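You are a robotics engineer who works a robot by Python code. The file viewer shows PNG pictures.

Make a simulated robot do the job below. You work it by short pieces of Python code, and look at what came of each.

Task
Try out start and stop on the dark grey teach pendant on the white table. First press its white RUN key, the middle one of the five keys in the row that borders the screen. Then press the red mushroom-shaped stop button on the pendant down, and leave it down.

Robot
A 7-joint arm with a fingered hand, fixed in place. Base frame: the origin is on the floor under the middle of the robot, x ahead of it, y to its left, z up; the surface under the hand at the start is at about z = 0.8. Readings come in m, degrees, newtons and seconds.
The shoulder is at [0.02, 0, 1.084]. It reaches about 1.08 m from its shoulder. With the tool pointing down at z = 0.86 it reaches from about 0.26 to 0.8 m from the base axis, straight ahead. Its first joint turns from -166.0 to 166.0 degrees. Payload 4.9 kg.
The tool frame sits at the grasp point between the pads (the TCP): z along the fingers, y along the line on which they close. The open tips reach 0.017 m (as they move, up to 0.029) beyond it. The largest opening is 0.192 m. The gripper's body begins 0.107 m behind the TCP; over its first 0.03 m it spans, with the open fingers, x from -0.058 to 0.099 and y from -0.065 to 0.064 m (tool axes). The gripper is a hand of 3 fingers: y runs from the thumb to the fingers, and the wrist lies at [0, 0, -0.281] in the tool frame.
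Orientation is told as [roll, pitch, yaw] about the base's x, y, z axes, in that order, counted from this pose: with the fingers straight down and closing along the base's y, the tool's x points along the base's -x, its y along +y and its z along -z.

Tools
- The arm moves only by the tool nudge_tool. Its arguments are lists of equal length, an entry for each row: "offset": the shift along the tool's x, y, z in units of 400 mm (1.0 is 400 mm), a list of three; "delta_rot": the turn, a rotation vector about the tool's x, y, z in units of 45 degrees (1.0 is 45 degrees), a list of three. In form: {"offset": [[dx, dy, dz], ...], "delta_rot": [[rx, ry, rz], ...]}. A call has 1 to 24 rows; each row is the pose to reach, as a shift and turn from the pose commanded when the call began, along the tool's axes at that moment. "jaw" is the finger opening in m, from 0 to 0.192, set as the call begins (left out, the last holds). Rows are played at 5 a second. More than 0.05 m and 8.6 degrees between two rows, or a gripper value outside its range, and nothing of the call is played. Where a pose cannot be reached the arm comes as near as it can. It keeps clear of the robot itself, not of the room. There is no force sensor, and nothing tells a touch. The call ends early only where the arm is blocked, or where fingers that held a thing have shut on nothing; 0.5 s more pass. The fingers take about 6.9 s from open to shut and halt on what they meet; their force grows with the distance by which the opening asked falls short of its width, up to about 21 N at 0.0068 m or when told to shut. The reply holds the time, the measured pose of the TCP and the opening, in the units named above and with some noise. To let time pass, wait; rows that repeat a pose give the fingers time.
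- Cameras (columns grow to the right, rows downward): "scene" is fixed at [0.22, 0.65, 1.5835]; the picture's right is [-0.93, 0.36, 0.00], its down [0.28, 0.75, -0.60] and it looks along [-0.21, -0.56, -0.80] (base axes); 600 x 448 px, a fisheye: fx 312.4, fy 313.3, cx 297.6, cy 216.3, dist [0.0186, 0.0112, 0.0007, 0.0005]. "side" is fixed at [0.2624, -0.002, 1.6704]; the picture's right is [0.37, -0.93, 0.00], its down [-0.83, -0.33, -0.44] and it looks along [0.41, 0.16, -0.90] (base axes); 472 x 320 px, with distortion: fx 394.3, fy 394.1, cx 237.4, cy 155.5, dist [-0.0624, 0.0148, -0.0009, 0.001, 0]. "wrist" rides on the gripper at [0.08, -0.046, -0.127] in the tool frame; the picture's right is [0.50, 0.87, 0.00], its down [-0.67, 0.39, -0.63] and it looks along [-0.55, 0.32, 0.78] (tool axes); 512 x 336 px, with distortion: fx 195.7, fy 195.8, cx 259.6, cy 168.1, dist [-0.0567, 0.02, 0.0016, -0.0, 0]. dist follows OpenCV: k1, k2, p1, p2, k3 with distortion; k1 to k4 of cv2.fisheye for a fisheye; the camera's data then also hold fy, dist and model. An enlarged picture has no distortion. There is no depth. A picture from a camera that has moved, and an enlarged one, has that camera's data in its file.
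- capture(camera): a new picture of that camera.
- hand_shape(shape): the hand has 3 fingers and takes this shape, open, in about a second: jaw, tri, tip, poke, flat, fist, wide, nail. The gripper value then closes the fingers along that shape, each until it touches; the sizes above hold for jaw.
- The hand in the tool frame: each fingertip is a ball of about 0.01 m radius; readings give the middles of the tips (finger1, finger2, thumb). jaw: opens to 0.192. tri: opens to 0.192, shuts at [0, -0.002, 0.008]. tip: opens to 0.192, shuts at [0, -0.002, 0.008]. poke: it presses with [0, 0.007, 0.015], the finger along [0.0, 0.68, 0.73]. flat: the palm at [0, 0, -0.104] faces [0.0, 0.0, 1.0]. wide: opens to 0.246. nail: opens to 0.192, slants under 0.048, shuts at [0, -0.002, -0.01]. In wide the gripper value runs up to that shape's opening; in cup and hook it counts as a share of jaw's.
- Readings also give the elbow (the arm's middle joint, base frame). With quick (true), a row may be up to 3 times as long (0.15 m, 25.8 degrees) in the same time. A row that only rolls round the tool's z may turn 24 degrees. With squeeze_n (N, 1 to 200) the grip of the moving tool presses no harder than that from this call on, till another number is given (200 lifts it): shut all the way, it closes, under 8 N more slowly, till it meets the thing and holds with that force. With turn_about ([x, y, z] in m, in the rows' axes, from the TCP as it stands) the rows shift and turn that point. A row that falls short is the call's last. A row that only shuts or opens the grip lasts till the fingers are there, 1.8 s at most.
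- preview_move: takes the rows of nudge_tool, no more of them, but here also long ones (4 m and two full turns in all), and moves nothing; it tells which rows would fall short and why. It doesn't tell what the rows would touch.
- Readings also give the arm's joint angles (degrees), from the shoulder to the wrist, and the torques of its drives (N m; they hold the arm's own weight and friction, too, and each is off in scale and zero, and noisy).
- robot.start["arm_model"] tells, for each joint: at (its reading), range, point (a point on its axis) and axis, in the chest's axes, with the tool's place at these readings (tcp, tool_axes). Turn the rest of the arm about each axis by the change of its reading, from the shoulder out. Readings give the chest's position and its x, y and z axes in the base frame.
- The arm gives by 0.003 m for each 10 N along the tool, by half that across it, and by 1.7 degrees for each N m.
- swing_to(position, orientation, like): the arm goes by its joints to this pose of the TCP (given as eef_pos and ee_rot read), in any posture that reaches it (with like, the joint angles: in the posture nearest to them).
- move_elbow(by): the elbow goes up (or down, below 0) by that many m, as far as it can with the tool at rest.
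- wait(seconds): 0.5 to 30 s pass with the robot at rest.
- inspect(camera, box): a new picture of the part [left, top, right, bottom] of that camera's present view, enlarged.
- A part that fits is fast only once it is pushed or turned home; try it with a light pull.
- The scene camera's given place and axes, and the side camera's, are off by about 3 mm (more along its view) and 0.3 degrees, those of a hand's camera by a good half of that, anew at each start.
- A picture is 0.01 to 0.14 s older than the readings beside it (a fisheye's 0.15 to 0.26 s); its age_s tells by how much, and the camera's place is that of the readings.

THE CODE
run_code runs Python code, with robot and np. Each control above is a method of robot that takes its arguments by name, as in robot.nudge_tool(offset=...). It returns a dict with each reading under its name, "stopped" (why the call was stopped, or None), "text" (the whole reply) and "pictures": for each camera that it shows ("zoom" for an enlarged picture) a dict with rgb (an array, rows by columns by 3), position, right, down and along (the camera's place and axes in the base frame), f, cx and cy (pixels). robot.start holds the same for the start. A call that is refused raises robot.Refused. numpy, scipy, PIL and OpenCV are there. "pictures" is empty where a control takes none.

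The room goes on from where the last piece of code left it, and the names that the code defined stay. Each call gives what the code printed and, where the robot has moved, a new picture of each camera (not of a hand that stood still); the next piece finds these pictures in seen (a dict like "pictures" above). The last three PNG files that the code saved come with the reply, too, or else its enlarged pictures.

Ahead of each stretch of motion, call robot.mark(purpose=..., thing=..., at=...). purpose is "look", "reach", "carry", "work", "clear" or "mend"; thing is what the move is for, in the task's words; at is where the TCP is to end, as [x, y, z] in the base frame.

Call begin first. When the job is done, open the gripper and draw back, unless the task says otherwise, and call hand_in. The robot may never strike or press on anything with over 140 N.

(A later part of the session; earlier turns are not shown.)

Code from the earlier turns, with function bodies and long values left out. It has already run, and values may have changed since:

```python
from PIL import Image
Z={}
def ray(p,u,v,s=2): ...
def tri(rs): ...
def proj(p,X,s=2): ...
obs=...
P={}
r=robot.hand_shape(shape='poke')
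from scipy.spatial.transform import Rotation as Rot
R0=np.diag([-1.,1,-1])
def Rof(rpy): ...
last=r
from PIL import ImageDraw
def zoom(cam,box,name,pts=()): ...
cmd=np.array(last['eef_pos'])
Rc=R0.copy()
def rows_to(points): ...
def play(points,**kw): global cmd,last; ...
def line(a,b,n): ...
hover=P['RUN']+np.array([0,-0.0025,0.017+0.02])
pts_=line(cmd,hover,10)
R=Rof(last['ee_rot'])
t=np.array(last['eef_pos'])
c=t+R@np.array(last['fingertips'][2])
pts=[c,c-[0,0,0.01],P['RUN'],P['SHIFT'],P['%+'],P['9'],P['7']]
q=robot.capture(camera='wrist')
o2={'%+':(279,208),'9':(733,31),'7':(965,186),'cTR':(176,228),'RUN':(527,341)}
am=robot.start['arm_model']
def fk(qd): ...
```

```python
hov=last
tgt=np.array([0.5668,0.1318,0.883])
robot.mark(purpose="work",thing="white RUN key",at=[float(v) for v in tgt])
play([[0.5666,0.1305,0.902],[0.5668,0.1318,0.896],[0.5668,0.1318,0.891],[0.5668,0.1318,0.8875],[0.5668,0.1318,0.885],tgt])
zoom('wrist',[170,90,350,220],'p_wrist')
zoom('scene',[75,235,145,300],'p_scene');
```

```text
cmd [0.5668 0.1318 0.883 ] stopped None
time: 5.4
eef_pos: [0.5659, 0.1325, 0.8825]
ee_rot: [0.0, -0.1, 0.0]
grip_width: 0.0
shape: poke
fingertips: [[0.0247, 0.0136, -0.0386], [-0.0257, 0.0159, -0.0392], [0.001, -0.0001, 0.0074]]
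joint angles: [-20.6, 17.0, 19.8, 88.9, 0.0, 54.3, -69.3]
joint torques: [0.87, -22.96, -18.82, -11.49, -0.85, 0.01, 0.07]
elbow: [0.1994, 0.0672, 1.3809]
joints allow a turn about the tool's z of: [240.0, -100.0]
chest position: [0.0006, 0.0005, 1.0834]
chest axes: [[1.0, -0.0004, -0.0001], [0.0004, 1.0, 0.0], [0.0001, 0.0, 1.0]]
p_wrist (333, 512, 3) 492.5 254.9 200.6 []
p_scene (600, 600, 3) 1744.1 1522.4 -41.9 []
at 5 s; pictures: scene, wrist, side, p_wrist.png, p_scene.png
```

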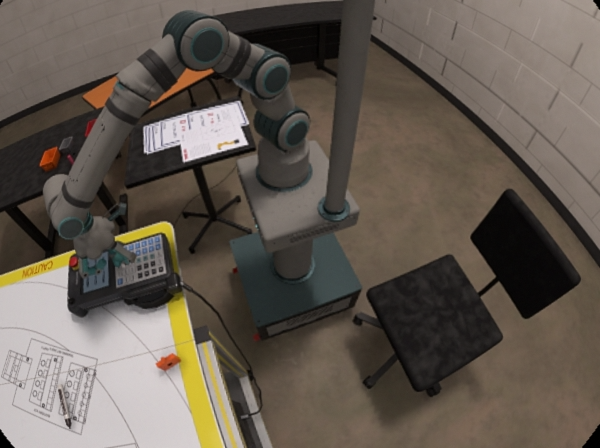

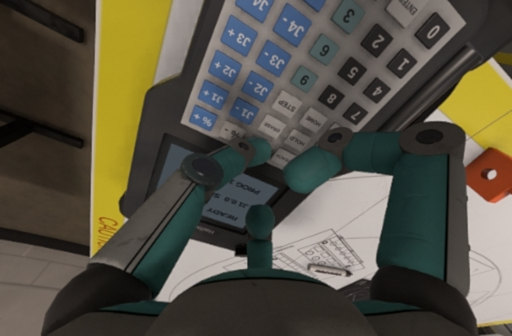

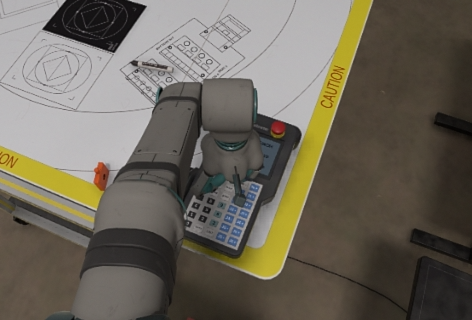

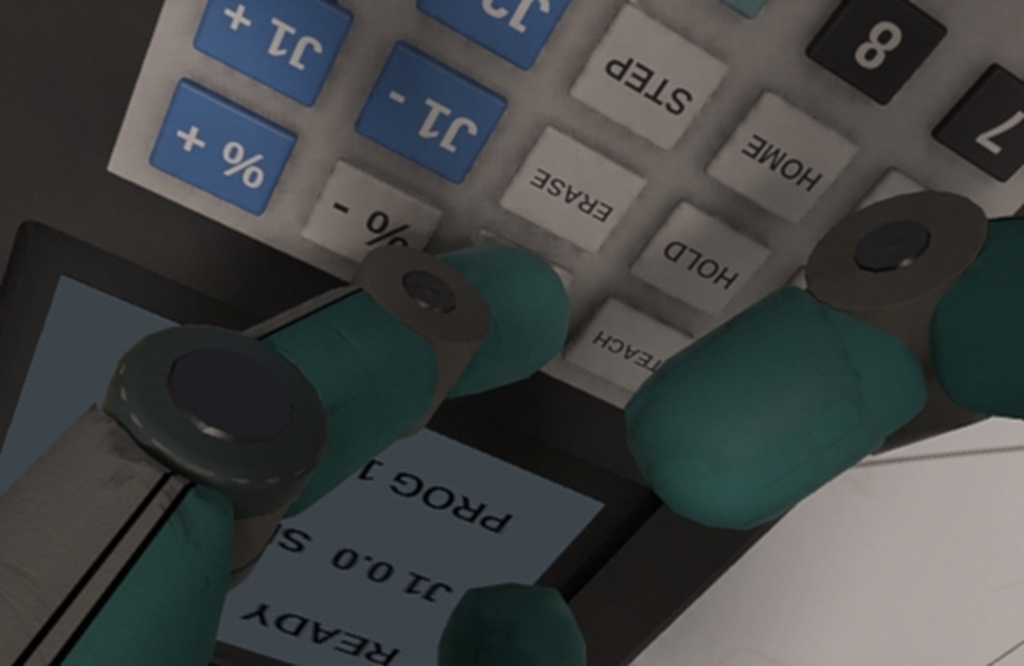

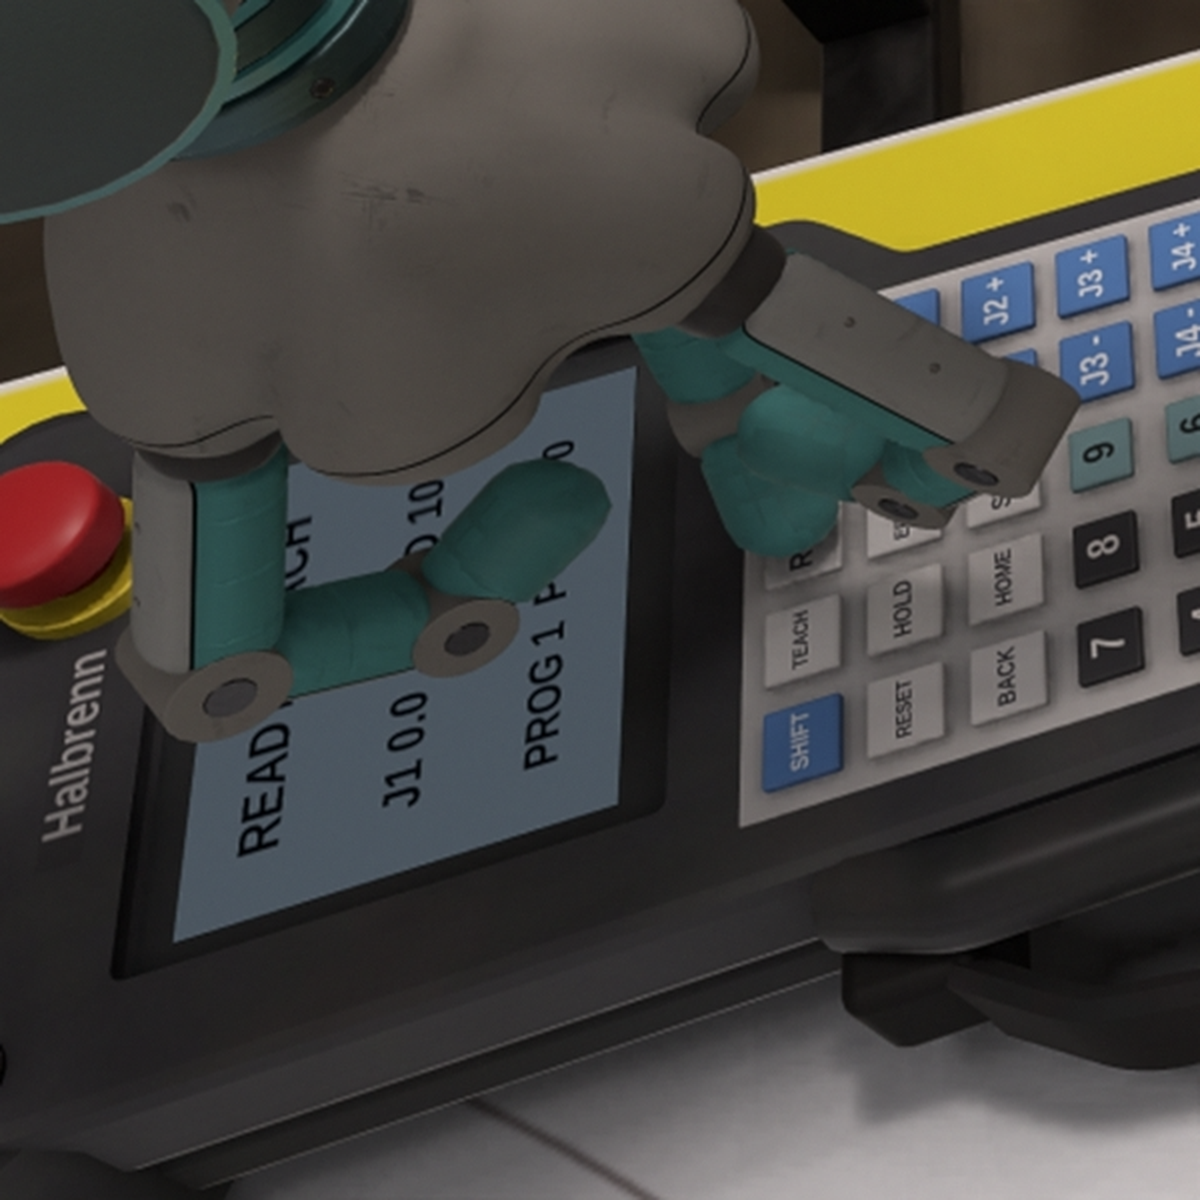

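```python
p=zoom('scene',[108,230,172,294],'k_scene2')
a=Image.fromarray(Z['k_scene']['rgb']).crop((60,240,240,420)).resize((720,720),Image.LANCZOS)
b=Image.fromarray(p['rgb']).crop((60,240,240,420)).resize((720,720),Image.LANCZOS)
b=b.point(lambda v:min(255,int(v*1.6)))
im=Image.new('RGB',(1440,720));im.paste(a,(0,0));im.paste(b,(720,0));im.save('cmp.png')
zoom('wrist',[235,125,300,170],'p_wrist2');
```

```text
k_scene2 (600, 600, 3) 2155.6 1513.8 -59.4 []
p_wrist2 (333, 512, 3) 1439.5 197.1 318.9 []
at 5 s; pictures: k_scene2.png, cmp.png, p_wrist2.png
```

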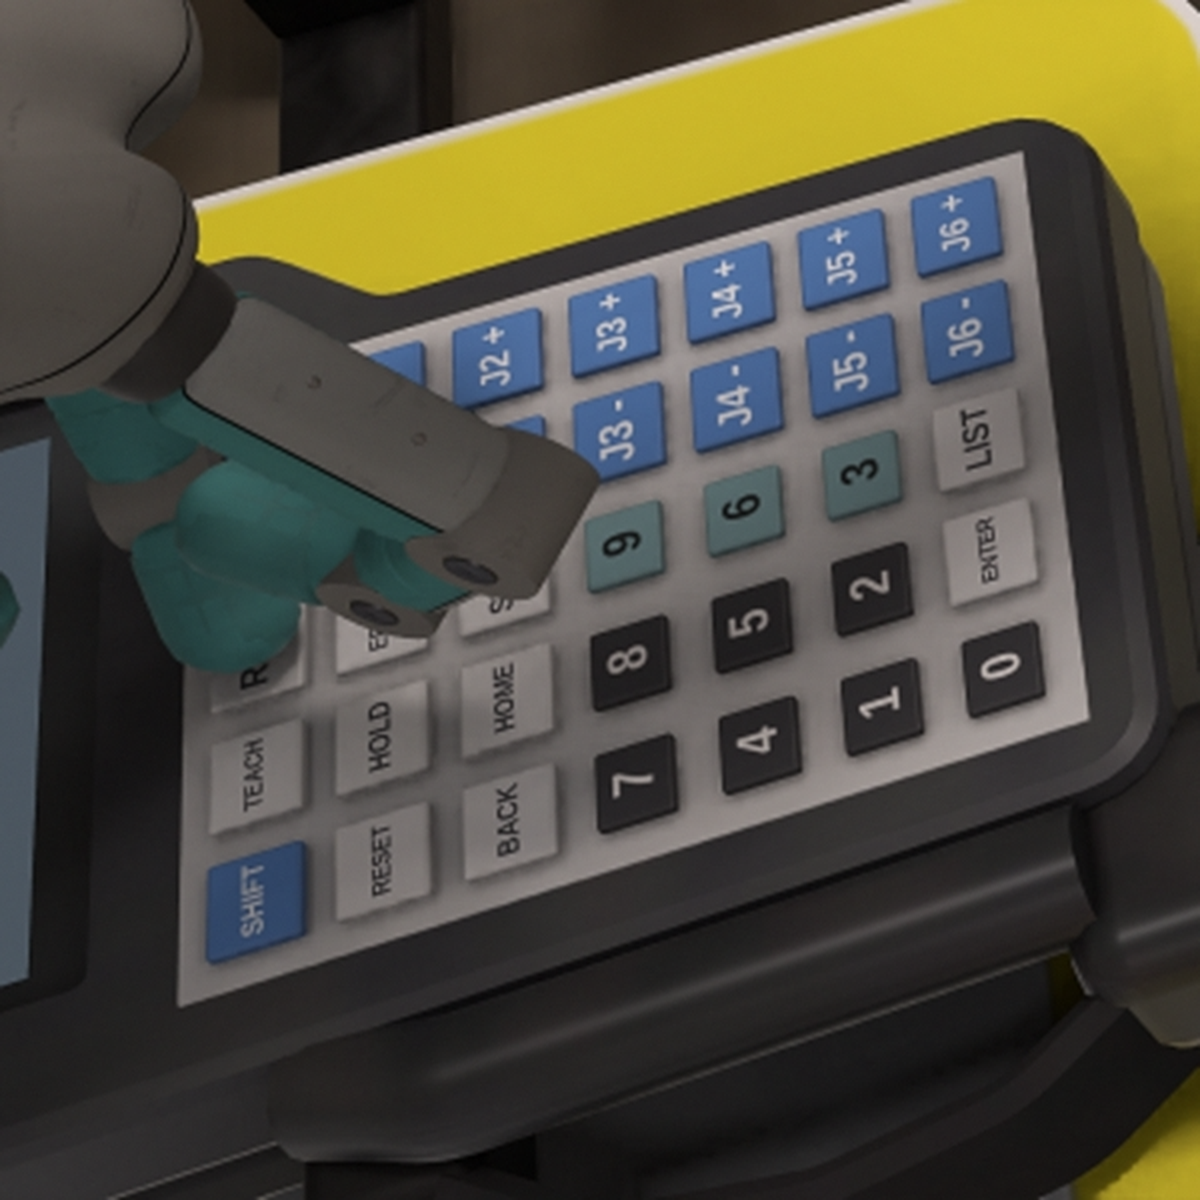

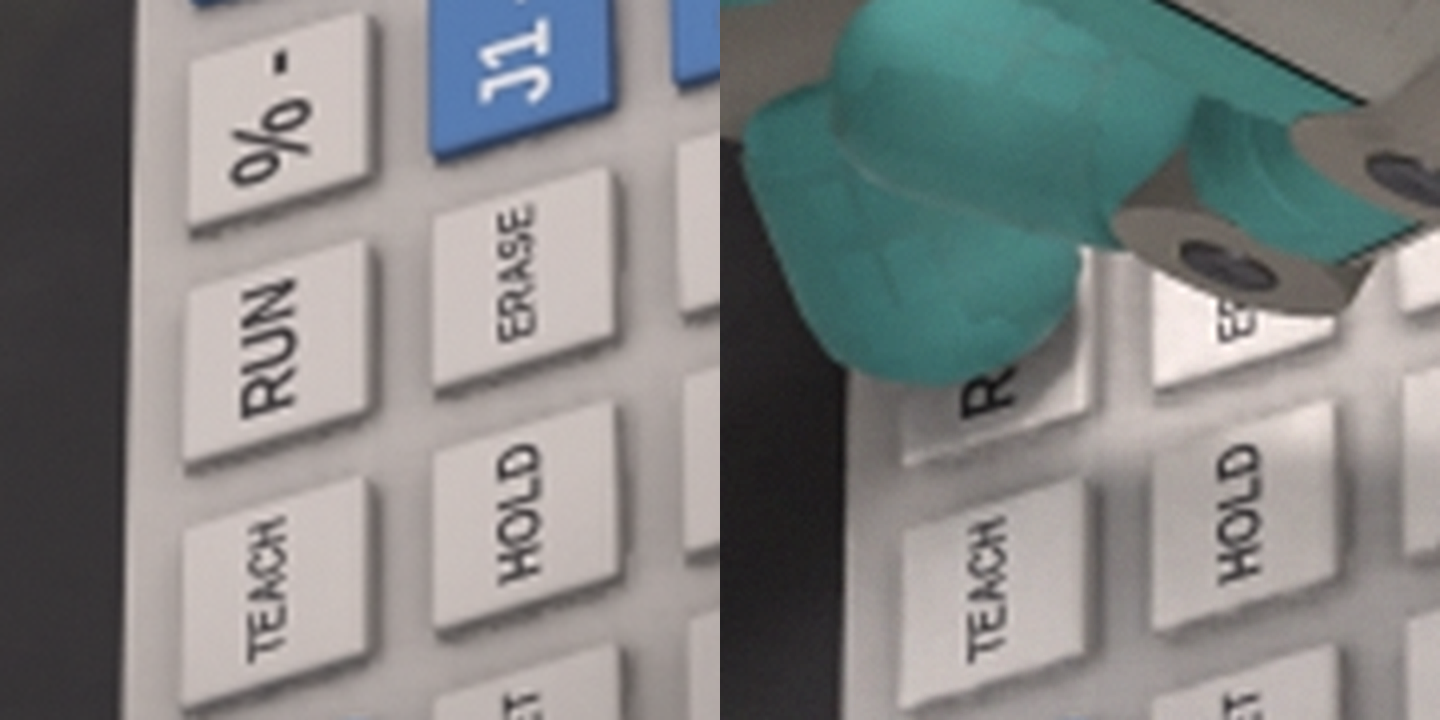

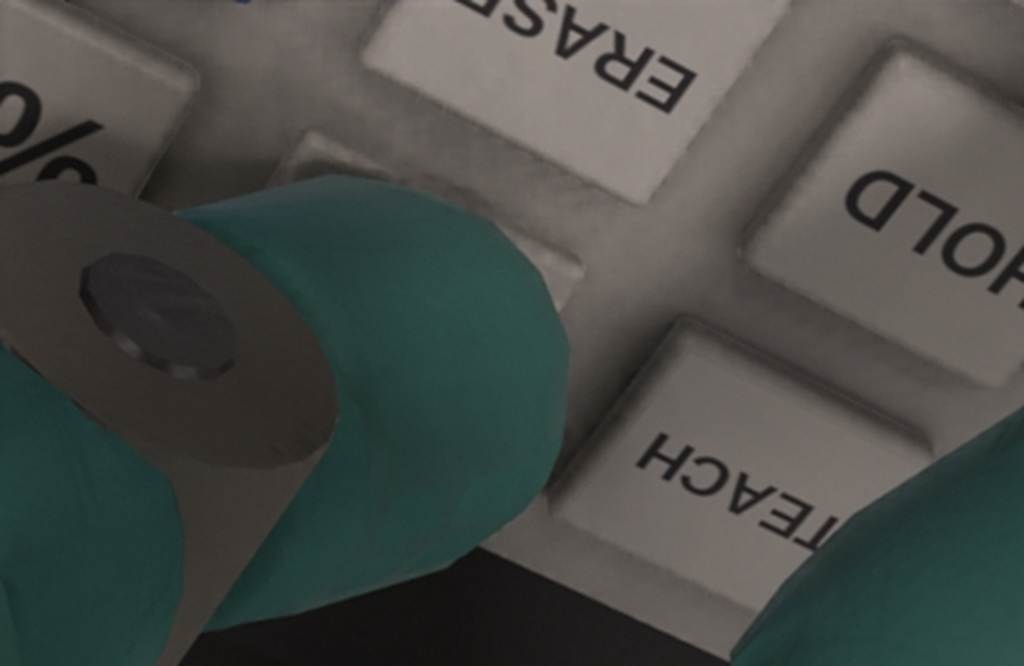

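```python
tgt=np.array([0.5668,0.1315,0.880])
robot.mark(purpose="work",thing="white RUN key",at=[float(v) for v in tgt])
play([[0.5668,0.1316,0.8815],tgt])
def cmpkey():
    p=robot.inspect(camera='scene',box=[108,230,172,294])['pictures']['zoom']
    a=Image.fromarray(Z['k_scene']['rgb']).crop((60,240,240,420)).resize((720,720),Image.LANCZOS)
    b=Image.fromarray(p['rgb']).crop((60,240,240,420)).resize((720,720),Image.LANCZOS)
    b=b.point(lambda v:min(255,int(v*1.6)))
    im=Image.new('RGB',(1440,720));im.paste(a,(0,0));im.paste(b,(720,0));im.save('cmp.png')
cmpkey()
zoom('wrist',[170,100,350,230],'p_wrist')
zoom('scene',[75,235,145,300],'p_scene');
```

```text
cmd [0.5668 0.1315 0.88  ] stopped None
time: 6.3
eef_pos: [0.5678, 0.132, 0.8818]
ee_rot: [0.0, -0.1, 0.0]
grip_width: 0.0
shape: poke
fingertips: [[0.0247, 0.0136, -0.0386], [-0.0257, 0.0159, -0.0392], [0.0, 0.0018, 0.0069]]
joint angles: [-20.5, 17.3, 19.8, 88.7, 0.0, 54.2, -69.4]
joint torques: [0.8, -20.76, -17.57, -11.12, -0.53, -0.46, 0.04]
elbow: [0.2018, 0.0661, 1.3787]
joints allow a turn about the tool's z of: [240.0, -100.0]
chest position: [0.0005, 0.0004, 1.0834]
chest axes: [[1.0, -0.0004, 0.0], [0.0004, 1.0, 0.0], [0.0, 0.0, 1.0]]
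p_wrist (333, 512, 3) 492.8 254.9 174.9 []
p_scene (600, 600, 3) 1744.1 1522.4 -41.9 []
at 6 s; pictures: scene, wrist, side, cmp.png, p_wrist.png, p_scene.png
```

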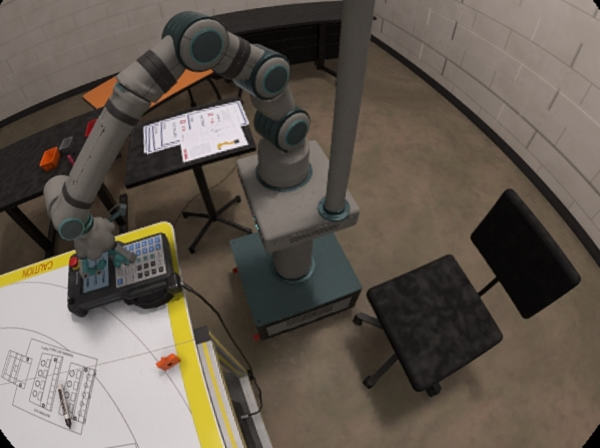

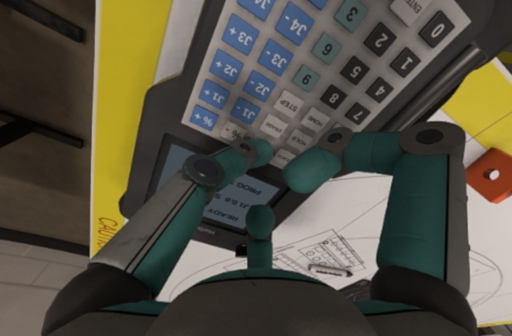

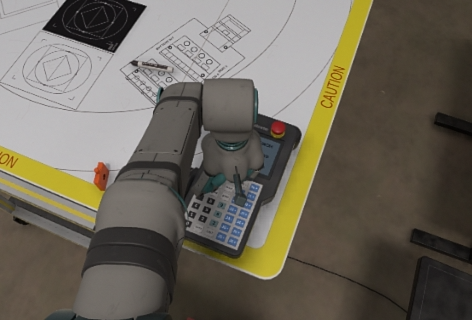

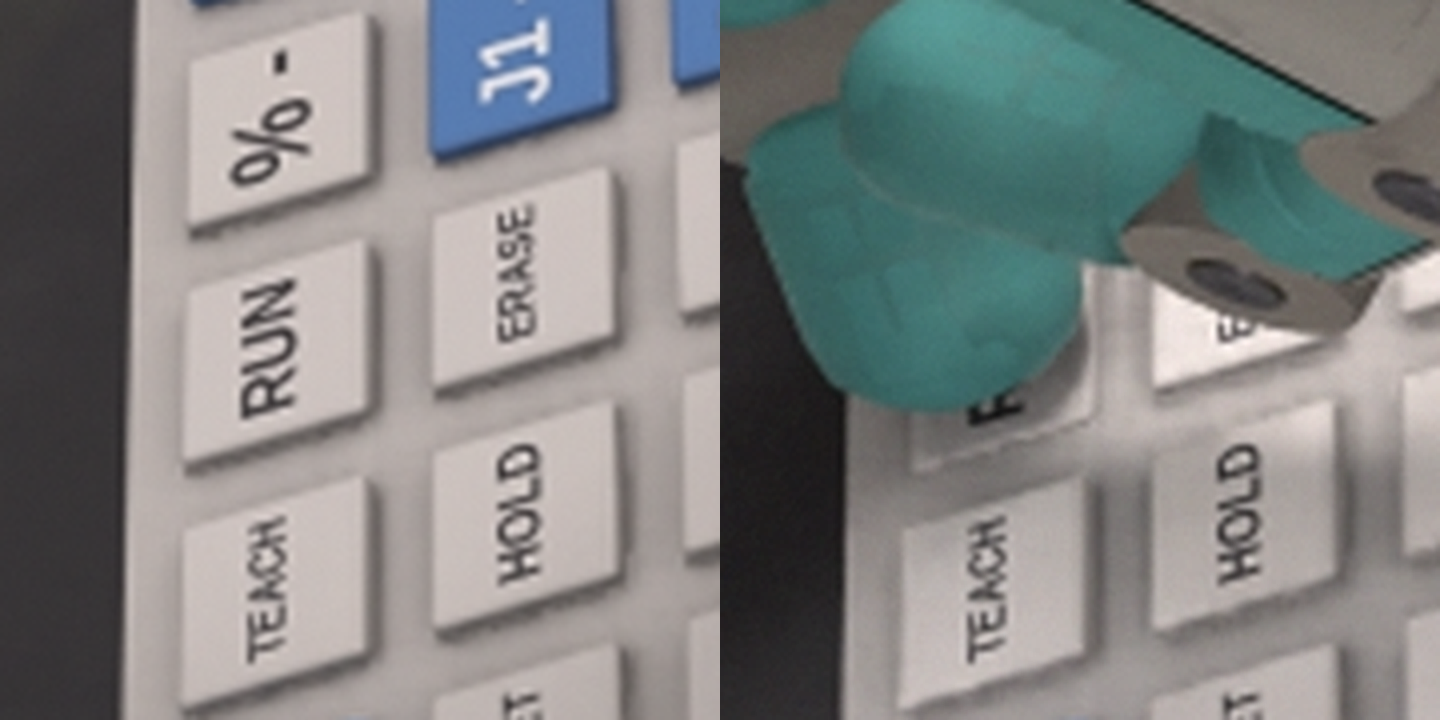

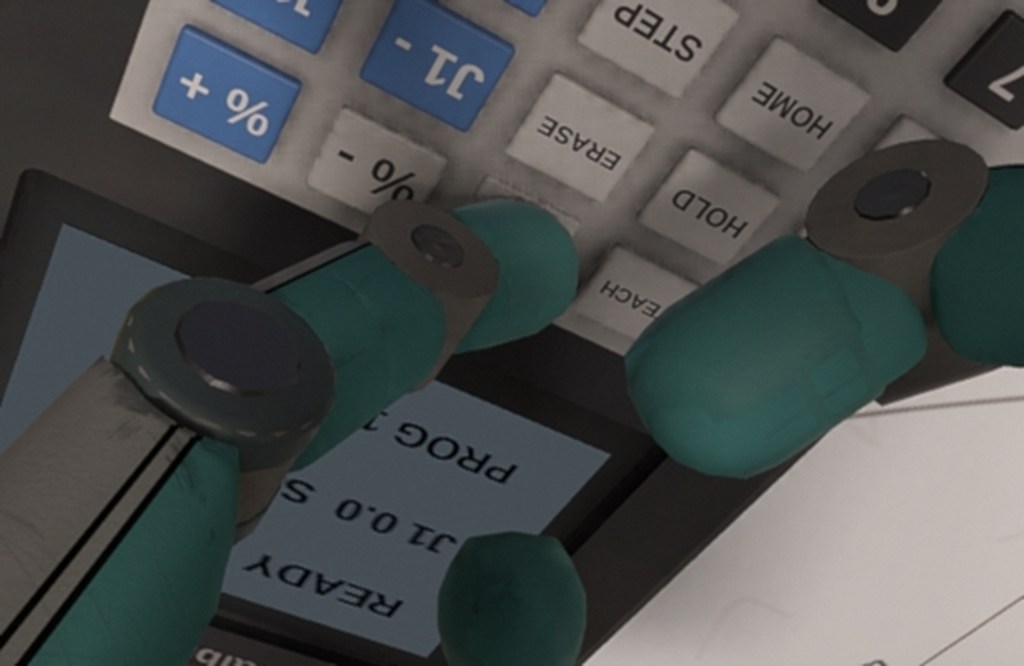

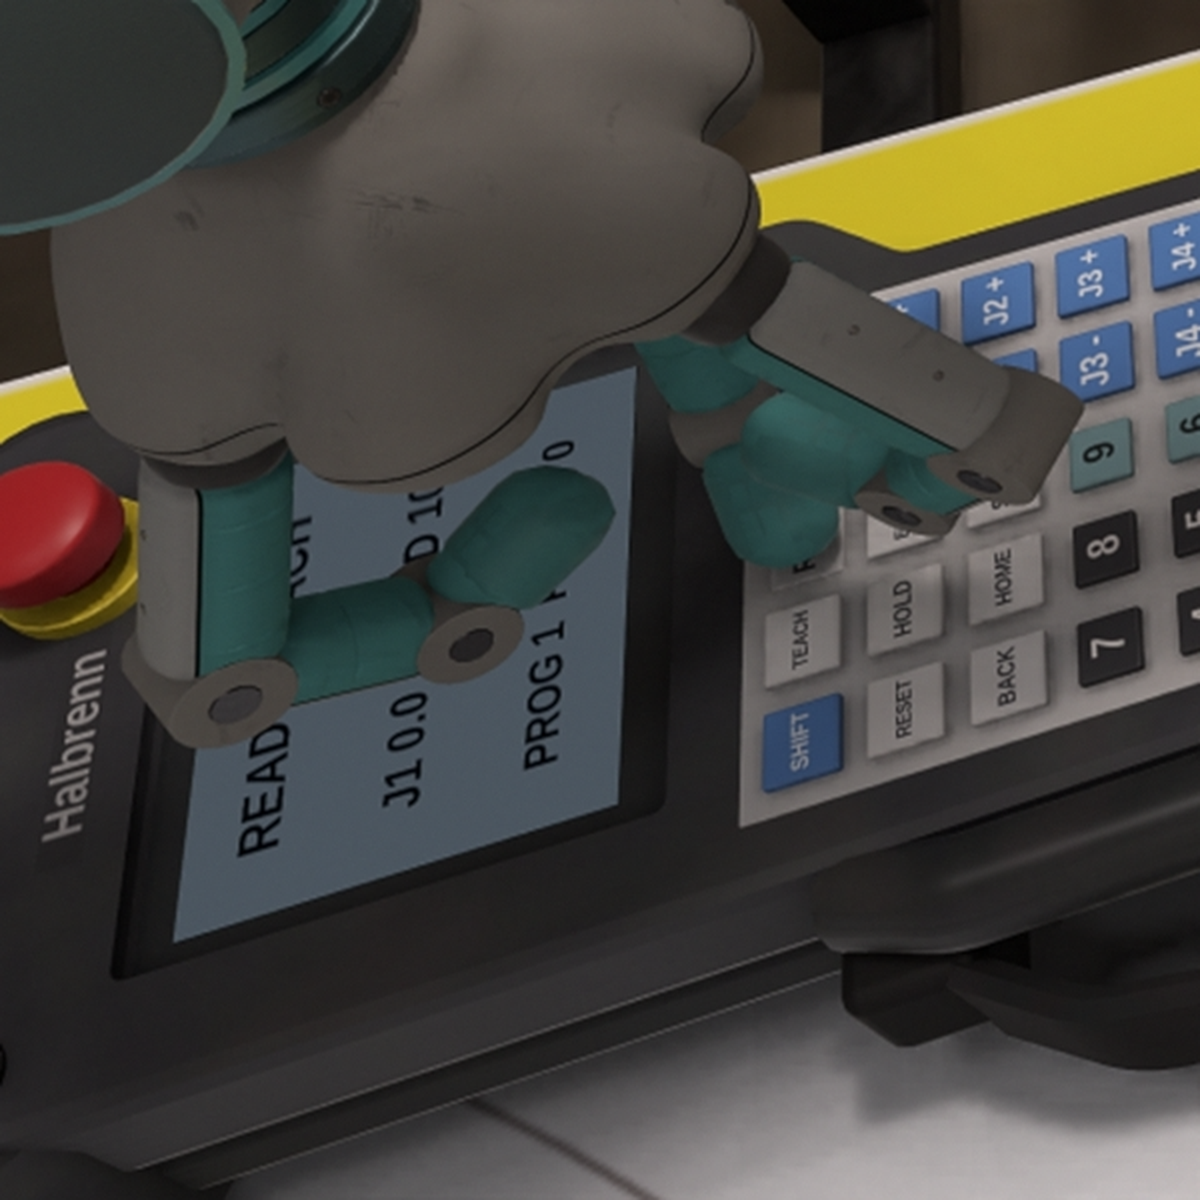

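```python
kA=robot.inspect(camera='scene',box=[108,230,172,294])['pictures']['zoom']
tgt=np.array([0.5665,0.1305,0.878])
robot.mark(purpose="work",thing="white RUN key",at=[float(v) for v in tgt])
play([tgt])
kB=robot.inspect(camera='scene',box=[108,230,172,294])['pictures']['zoom']
im=Image.new('RGB',(1500,600))
for i,p in enumerate([Z['k_scene'],kA,kB]):
    b=Image.fromarray(p['rgb']).crop((104,315,154,375)).resize((500,600),Image.BICUBIC)
    if i: b=b.point(lambda v:min(255,int(v*1.8)))
    im.paste(b,(500*i,0))
im.save('cmp.png')
zoom('wrist',[170,100,350,230],'p_wrist')
zoom('scene',[75,235,145,300],'p_scene');
```

```text
cmd [0.5665 0.1305 0.878 ] stopped None
time: 7.0
eef_pos: [0.5677, 0.1316, 0.8819]
ee_rot: [0.0, -0.2, 0.0]
grip_width: 0.0
shape: poke
fingertips: [[0.0247, 0.0136, -0.0386], [-0.0257, 0.0159, -0.0392], [0.0, 0.0018, 0.0069]]
joint angles: [-20.5, 17.1, 19.9, 88.9, 0.0, 53.9, -69.5]
joint torques: [0.76, -17.37, -14.86, -9.38, -0.32, -0.41, 0.04]
elbow: [0.2011, 0.0678, 1.3759]
joints allow a turn about the tool's z of: [240.0, -100.0]
chest position: [0.0004, 0.0004, 1.0834]
chest axes: [[1.0, -0.0004, 0.0001], [0.0004, 1.0, 0.0], [-0.0001, 0.0, 1.0]]
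p_wrist (333, 512, 3) 492.8 254.9 174.9 []
p_scene (600, 600, 3) 1744.1 1522.4 -41.9 []
at 7 s; pictures: scene, wrist, side, cmp.png, p_wrist.png, p_scene.png
```

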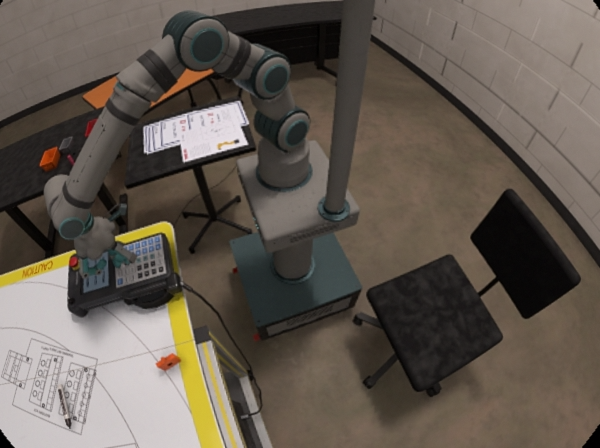

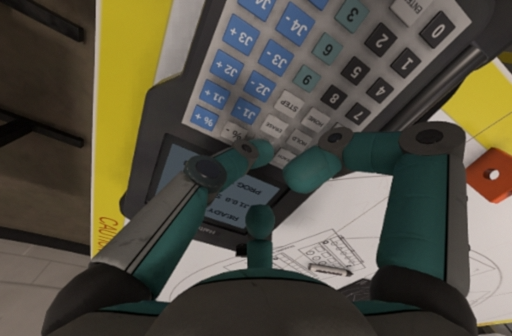

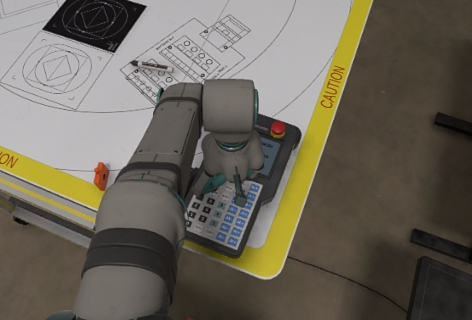

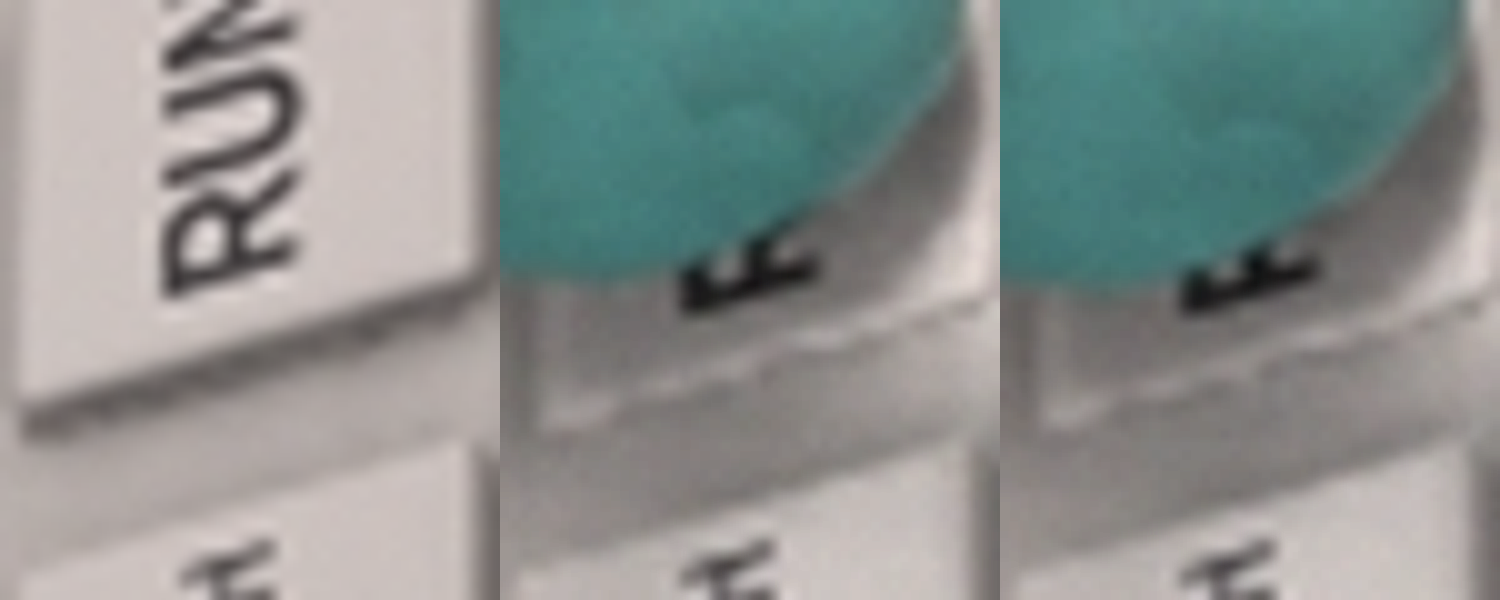

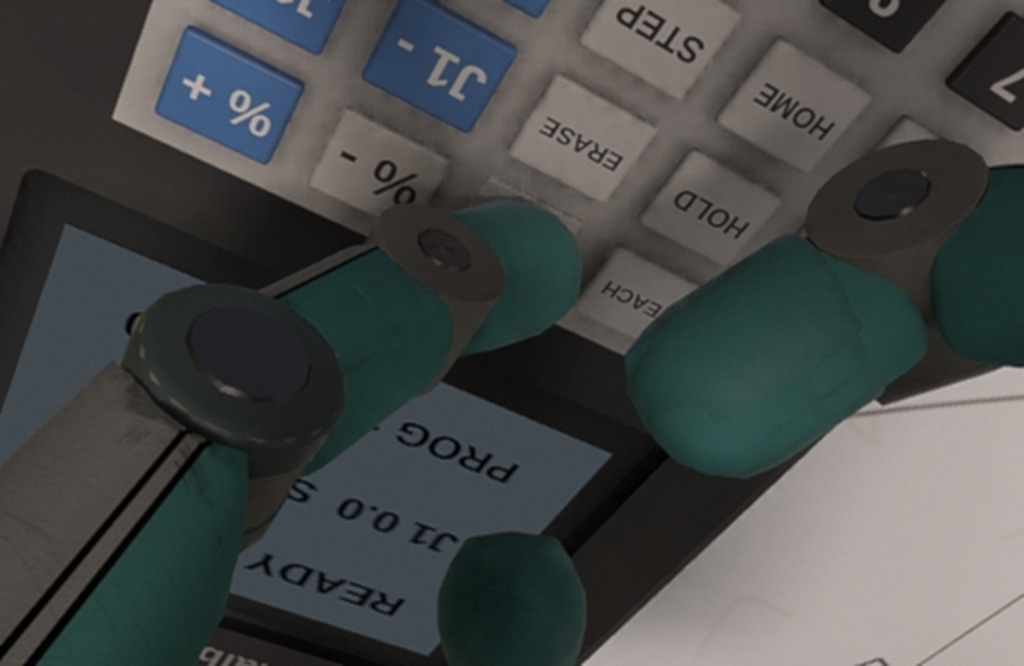

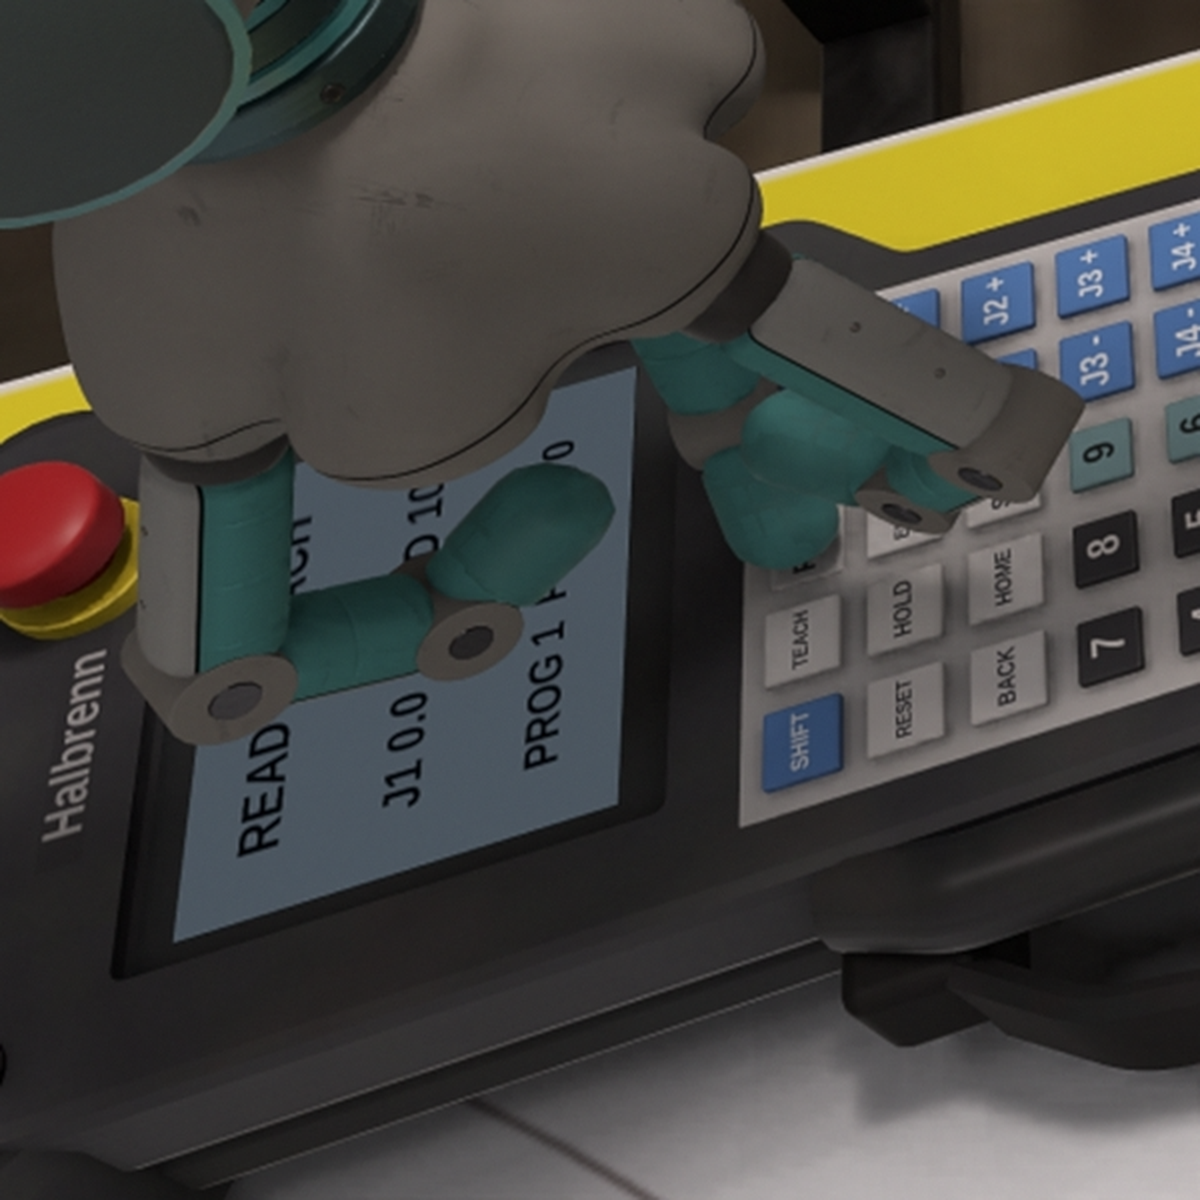

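```python
tgt=np.array([0.7183,0.0790,0.921])
robot.mark(purpose="reach",thing="red mushroom-shaped stop button",at=[float(v) for v in tgt])
a=cmd.copy()
xy=line([a[0],a[1],0],[tgt[0],tgt[1],0],8)
zs=[0.913,0.924,0.931,0.934,0.934,0.931,0.926,0.921]
pts_=[[a[0],a[1],0.886],[a[0],a[1],0.899]]+[[p[0],p[1],z] for p,z in zip(xy,zs)]
play(pts_)
R=Rof(last['ee_rot']);t=np.array(last['eef_pos'])
c=t+R@np.array(last['fingertips'][2])
pts=[c,c-[0,0,0.01],P['stop']]
zoom('wrist',[170,40,400,200],'h_wrist',pts)
zoom('scene',[50,235,145,300],'h_scene',pts)
zoom('side',[190,95,320,215],'h_side',pts);
```

```text
cmd [0.7183 0.079  0.921 ] stopped None
time: 9.3
eef_pos: [0.719, 0.078, 0.9189]
ee_rot: [0.0, 0.2, 0.0]
grip_width: 0.0
shape: poke
fingertips: [[0.0247, 0.0136, -0.0386], [-0.0257, 0.0159, -0.0392], [0.0006, -0.0003, 0.0081]]
joint angles: [-11.9, 42.6, 9.4, 56.6, 0.0, 71.6, -78.1]
joint torques: [1.42, -32.4, -22.76, -13.6, -1.13, 0.03, 0.01]
elbow: [0.3043, 0.0622, 1.2949]
joints allow a turn about the tool's z of: [250.0, -90.0]
chest position: [0.0006, 0.0005, 1.0834]
chest axes: [[1.0, -0.0004, -0.0001], [0.0004, 1.0, -0.0001], [0.0001, 0.0001, 1.0]]
h_wrist (333, 512, 3) 392.1 202.2 267.6 [array([404., 464.]), array([404., 438.]), array([412., 414.])]
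h_scene (600, 600, 3) 1225.3 1248.0 49.6 [array([317., 489.]), array([340., 505.]), array([365., 530.])]
h_side (319, 472, 3) 1044.0 189.1 160.6 [array([603., 151.]), array([601., 163.]), array([593., 175.])]
at 9 s; pictures: scene, wrist, side, h_wrist.png, h_scene.png, h_side.png
```

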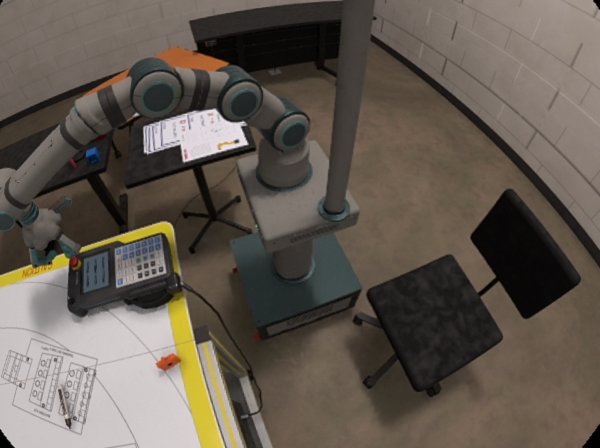

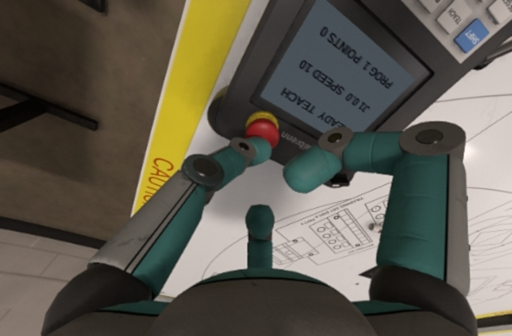

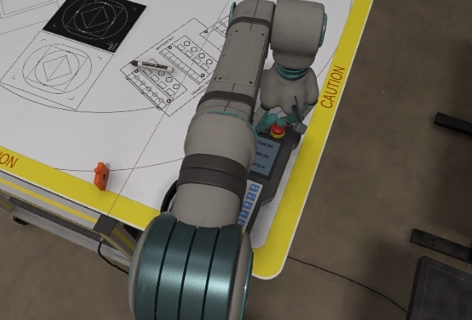

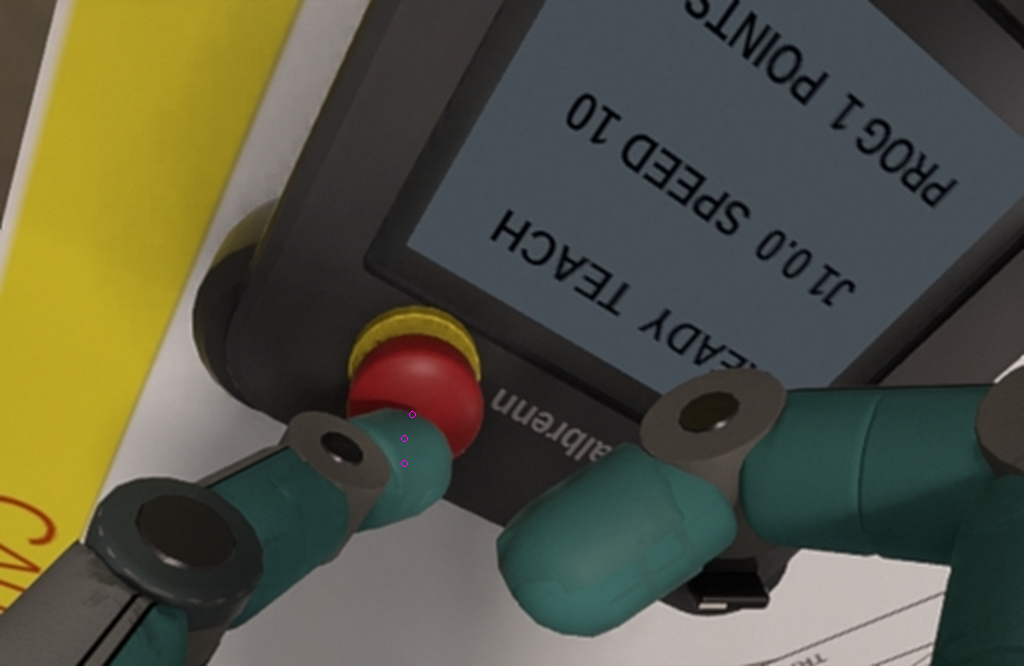

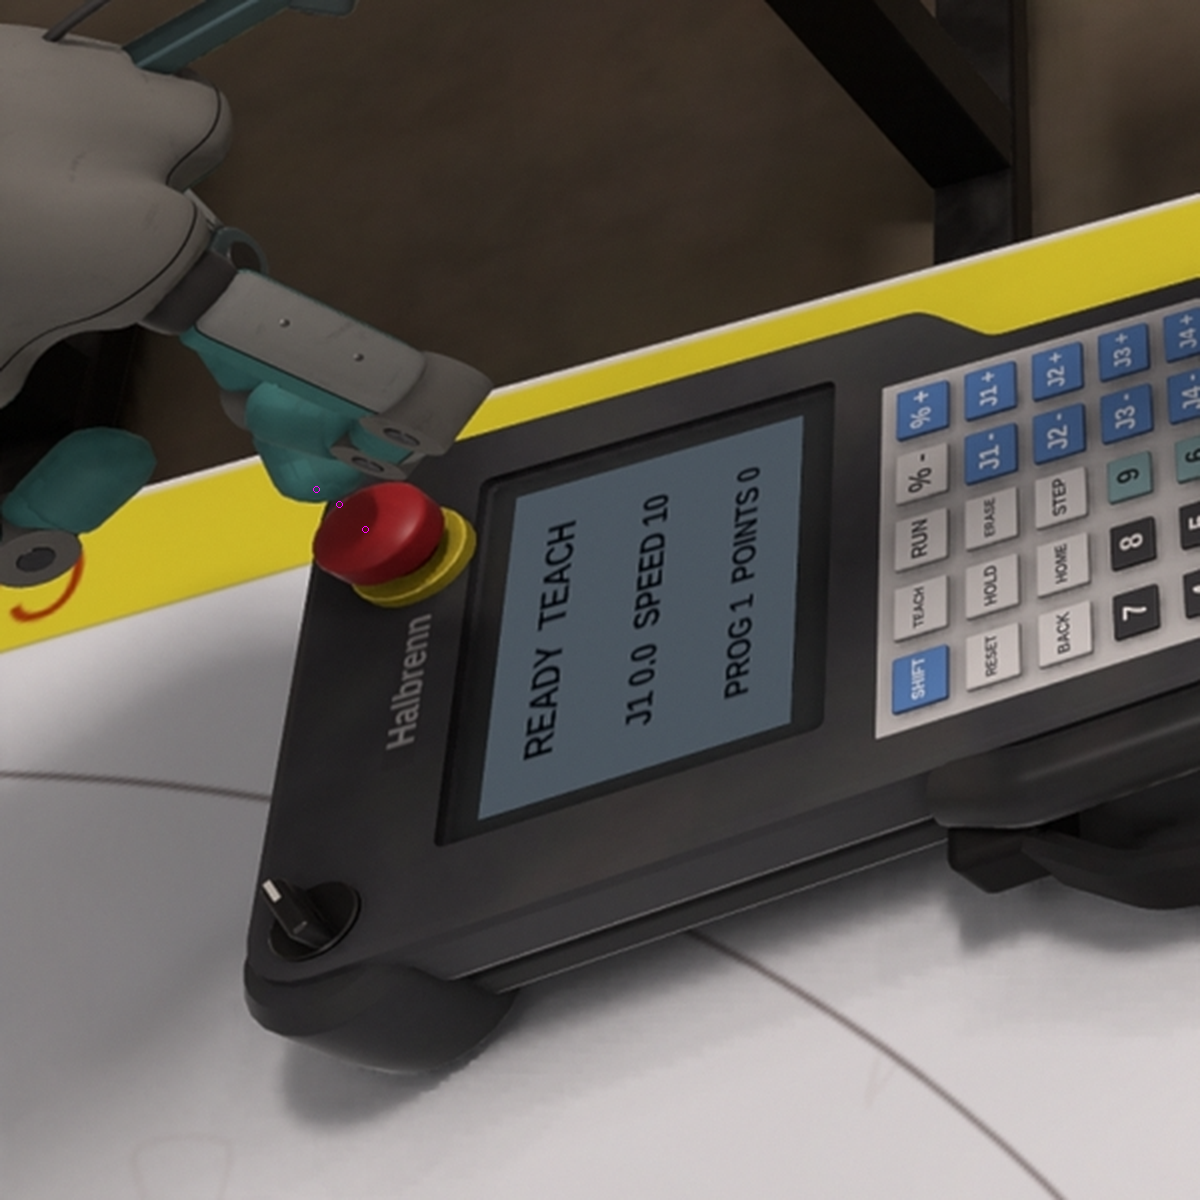

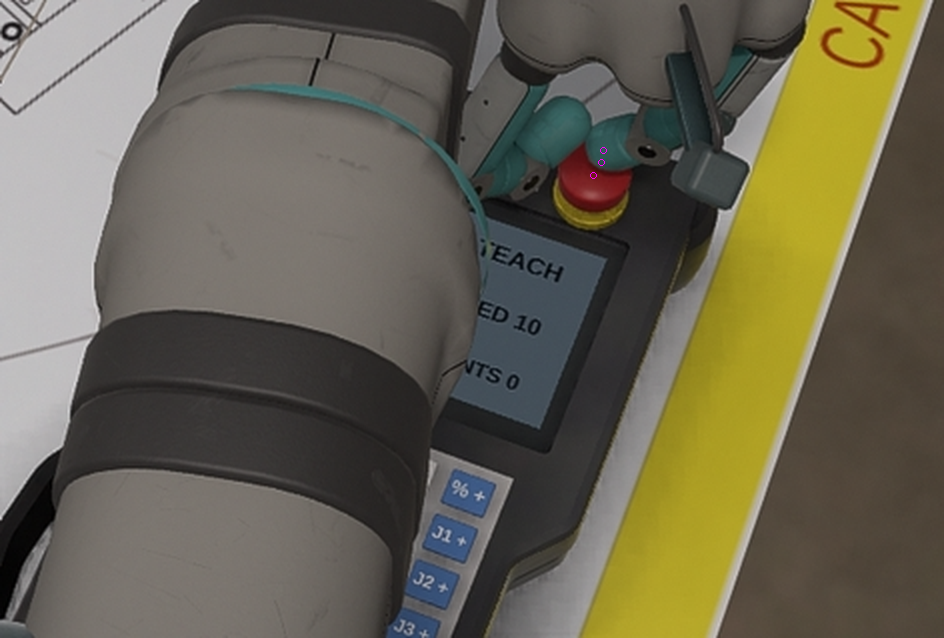

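```python
hov2=last
tgt=np.array([0.7180,0.0790,0.894])
robot.mark(purpose="work",thing="red mushroom-shaped stop button",at=[float(v) for v in tgt])
play([[0.718,0.0795,z] for z in (0.916,0.910,0.905,0.901,0.897)]+[tgt])
J=fk(last['joint angles'])[1]
dt=np.array(last['joint torques'])-np.array(hov2['joint torques'])
print('force',np.linalg.lstsq(J,dt,rcond=None)[0])
def cmpstop():
    p=robot.inspect(camera='scene',box=[58,248,98,288])['pictures']['zoom']
    im=Image.new('RGB',(1400,700))
    for i,pp in enumerate([Z['e_scene'],p]):
        im.paste(Image.fromarray(pp['rgb']).crop((170,140,370,340)).resize((700,700),Image.LANCZOS),(700*i,0))
    im.save('cmp.png');return p
sA=cmpstop()
zoom('wrist',[190,100,340,210],'p_wrist')
zoom('side',[220,100,320,185],'p_side');
```

```text
cmd [0.718 0.079 0.894] stopped None
time: 11.0
eef_pos: [0.7182, 0.0774, 0.8991]
ee_rot: [0.0, -0.2, 0.0]
grip_width: 0.0
shape: poke
fingertips: [[0.0247, 0.0136, -0.0386], [-0.0257, 0.0159, -0.0392], [-0.0001, 0.0022, 0.0057]]
joint angles: [-12.0, 42.6, 10.6, 57.7, -0.1, 68.9, -78.0]
joint torques: [-0.18, -24.75, -17.3, -10.24, -0.06, -0.39, 0.05]
elbow: [0.3031, 0.059, 1.2931]
joints allow a turn about the tool's z of: [250.0, -90.0]
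chest position: [0.0004, 0.0004, 1.0834]
chest axes: [[1.0, -0.0004, 0.0001], [0.0004, 1.0, 0.0], [-0.0001, 0.0, 1.0]]
force [  2.18426154   2.48044155 -11.24102062]
p_wrist (333, 512, 3) 583.7 239.3 206.6 []
p_side (319, 472, 3) 1473.3 113.7 208.2 []
at 11 s; pictures: scene, wrist, side, cmp.png, p_wrist.png, p_side.png
```

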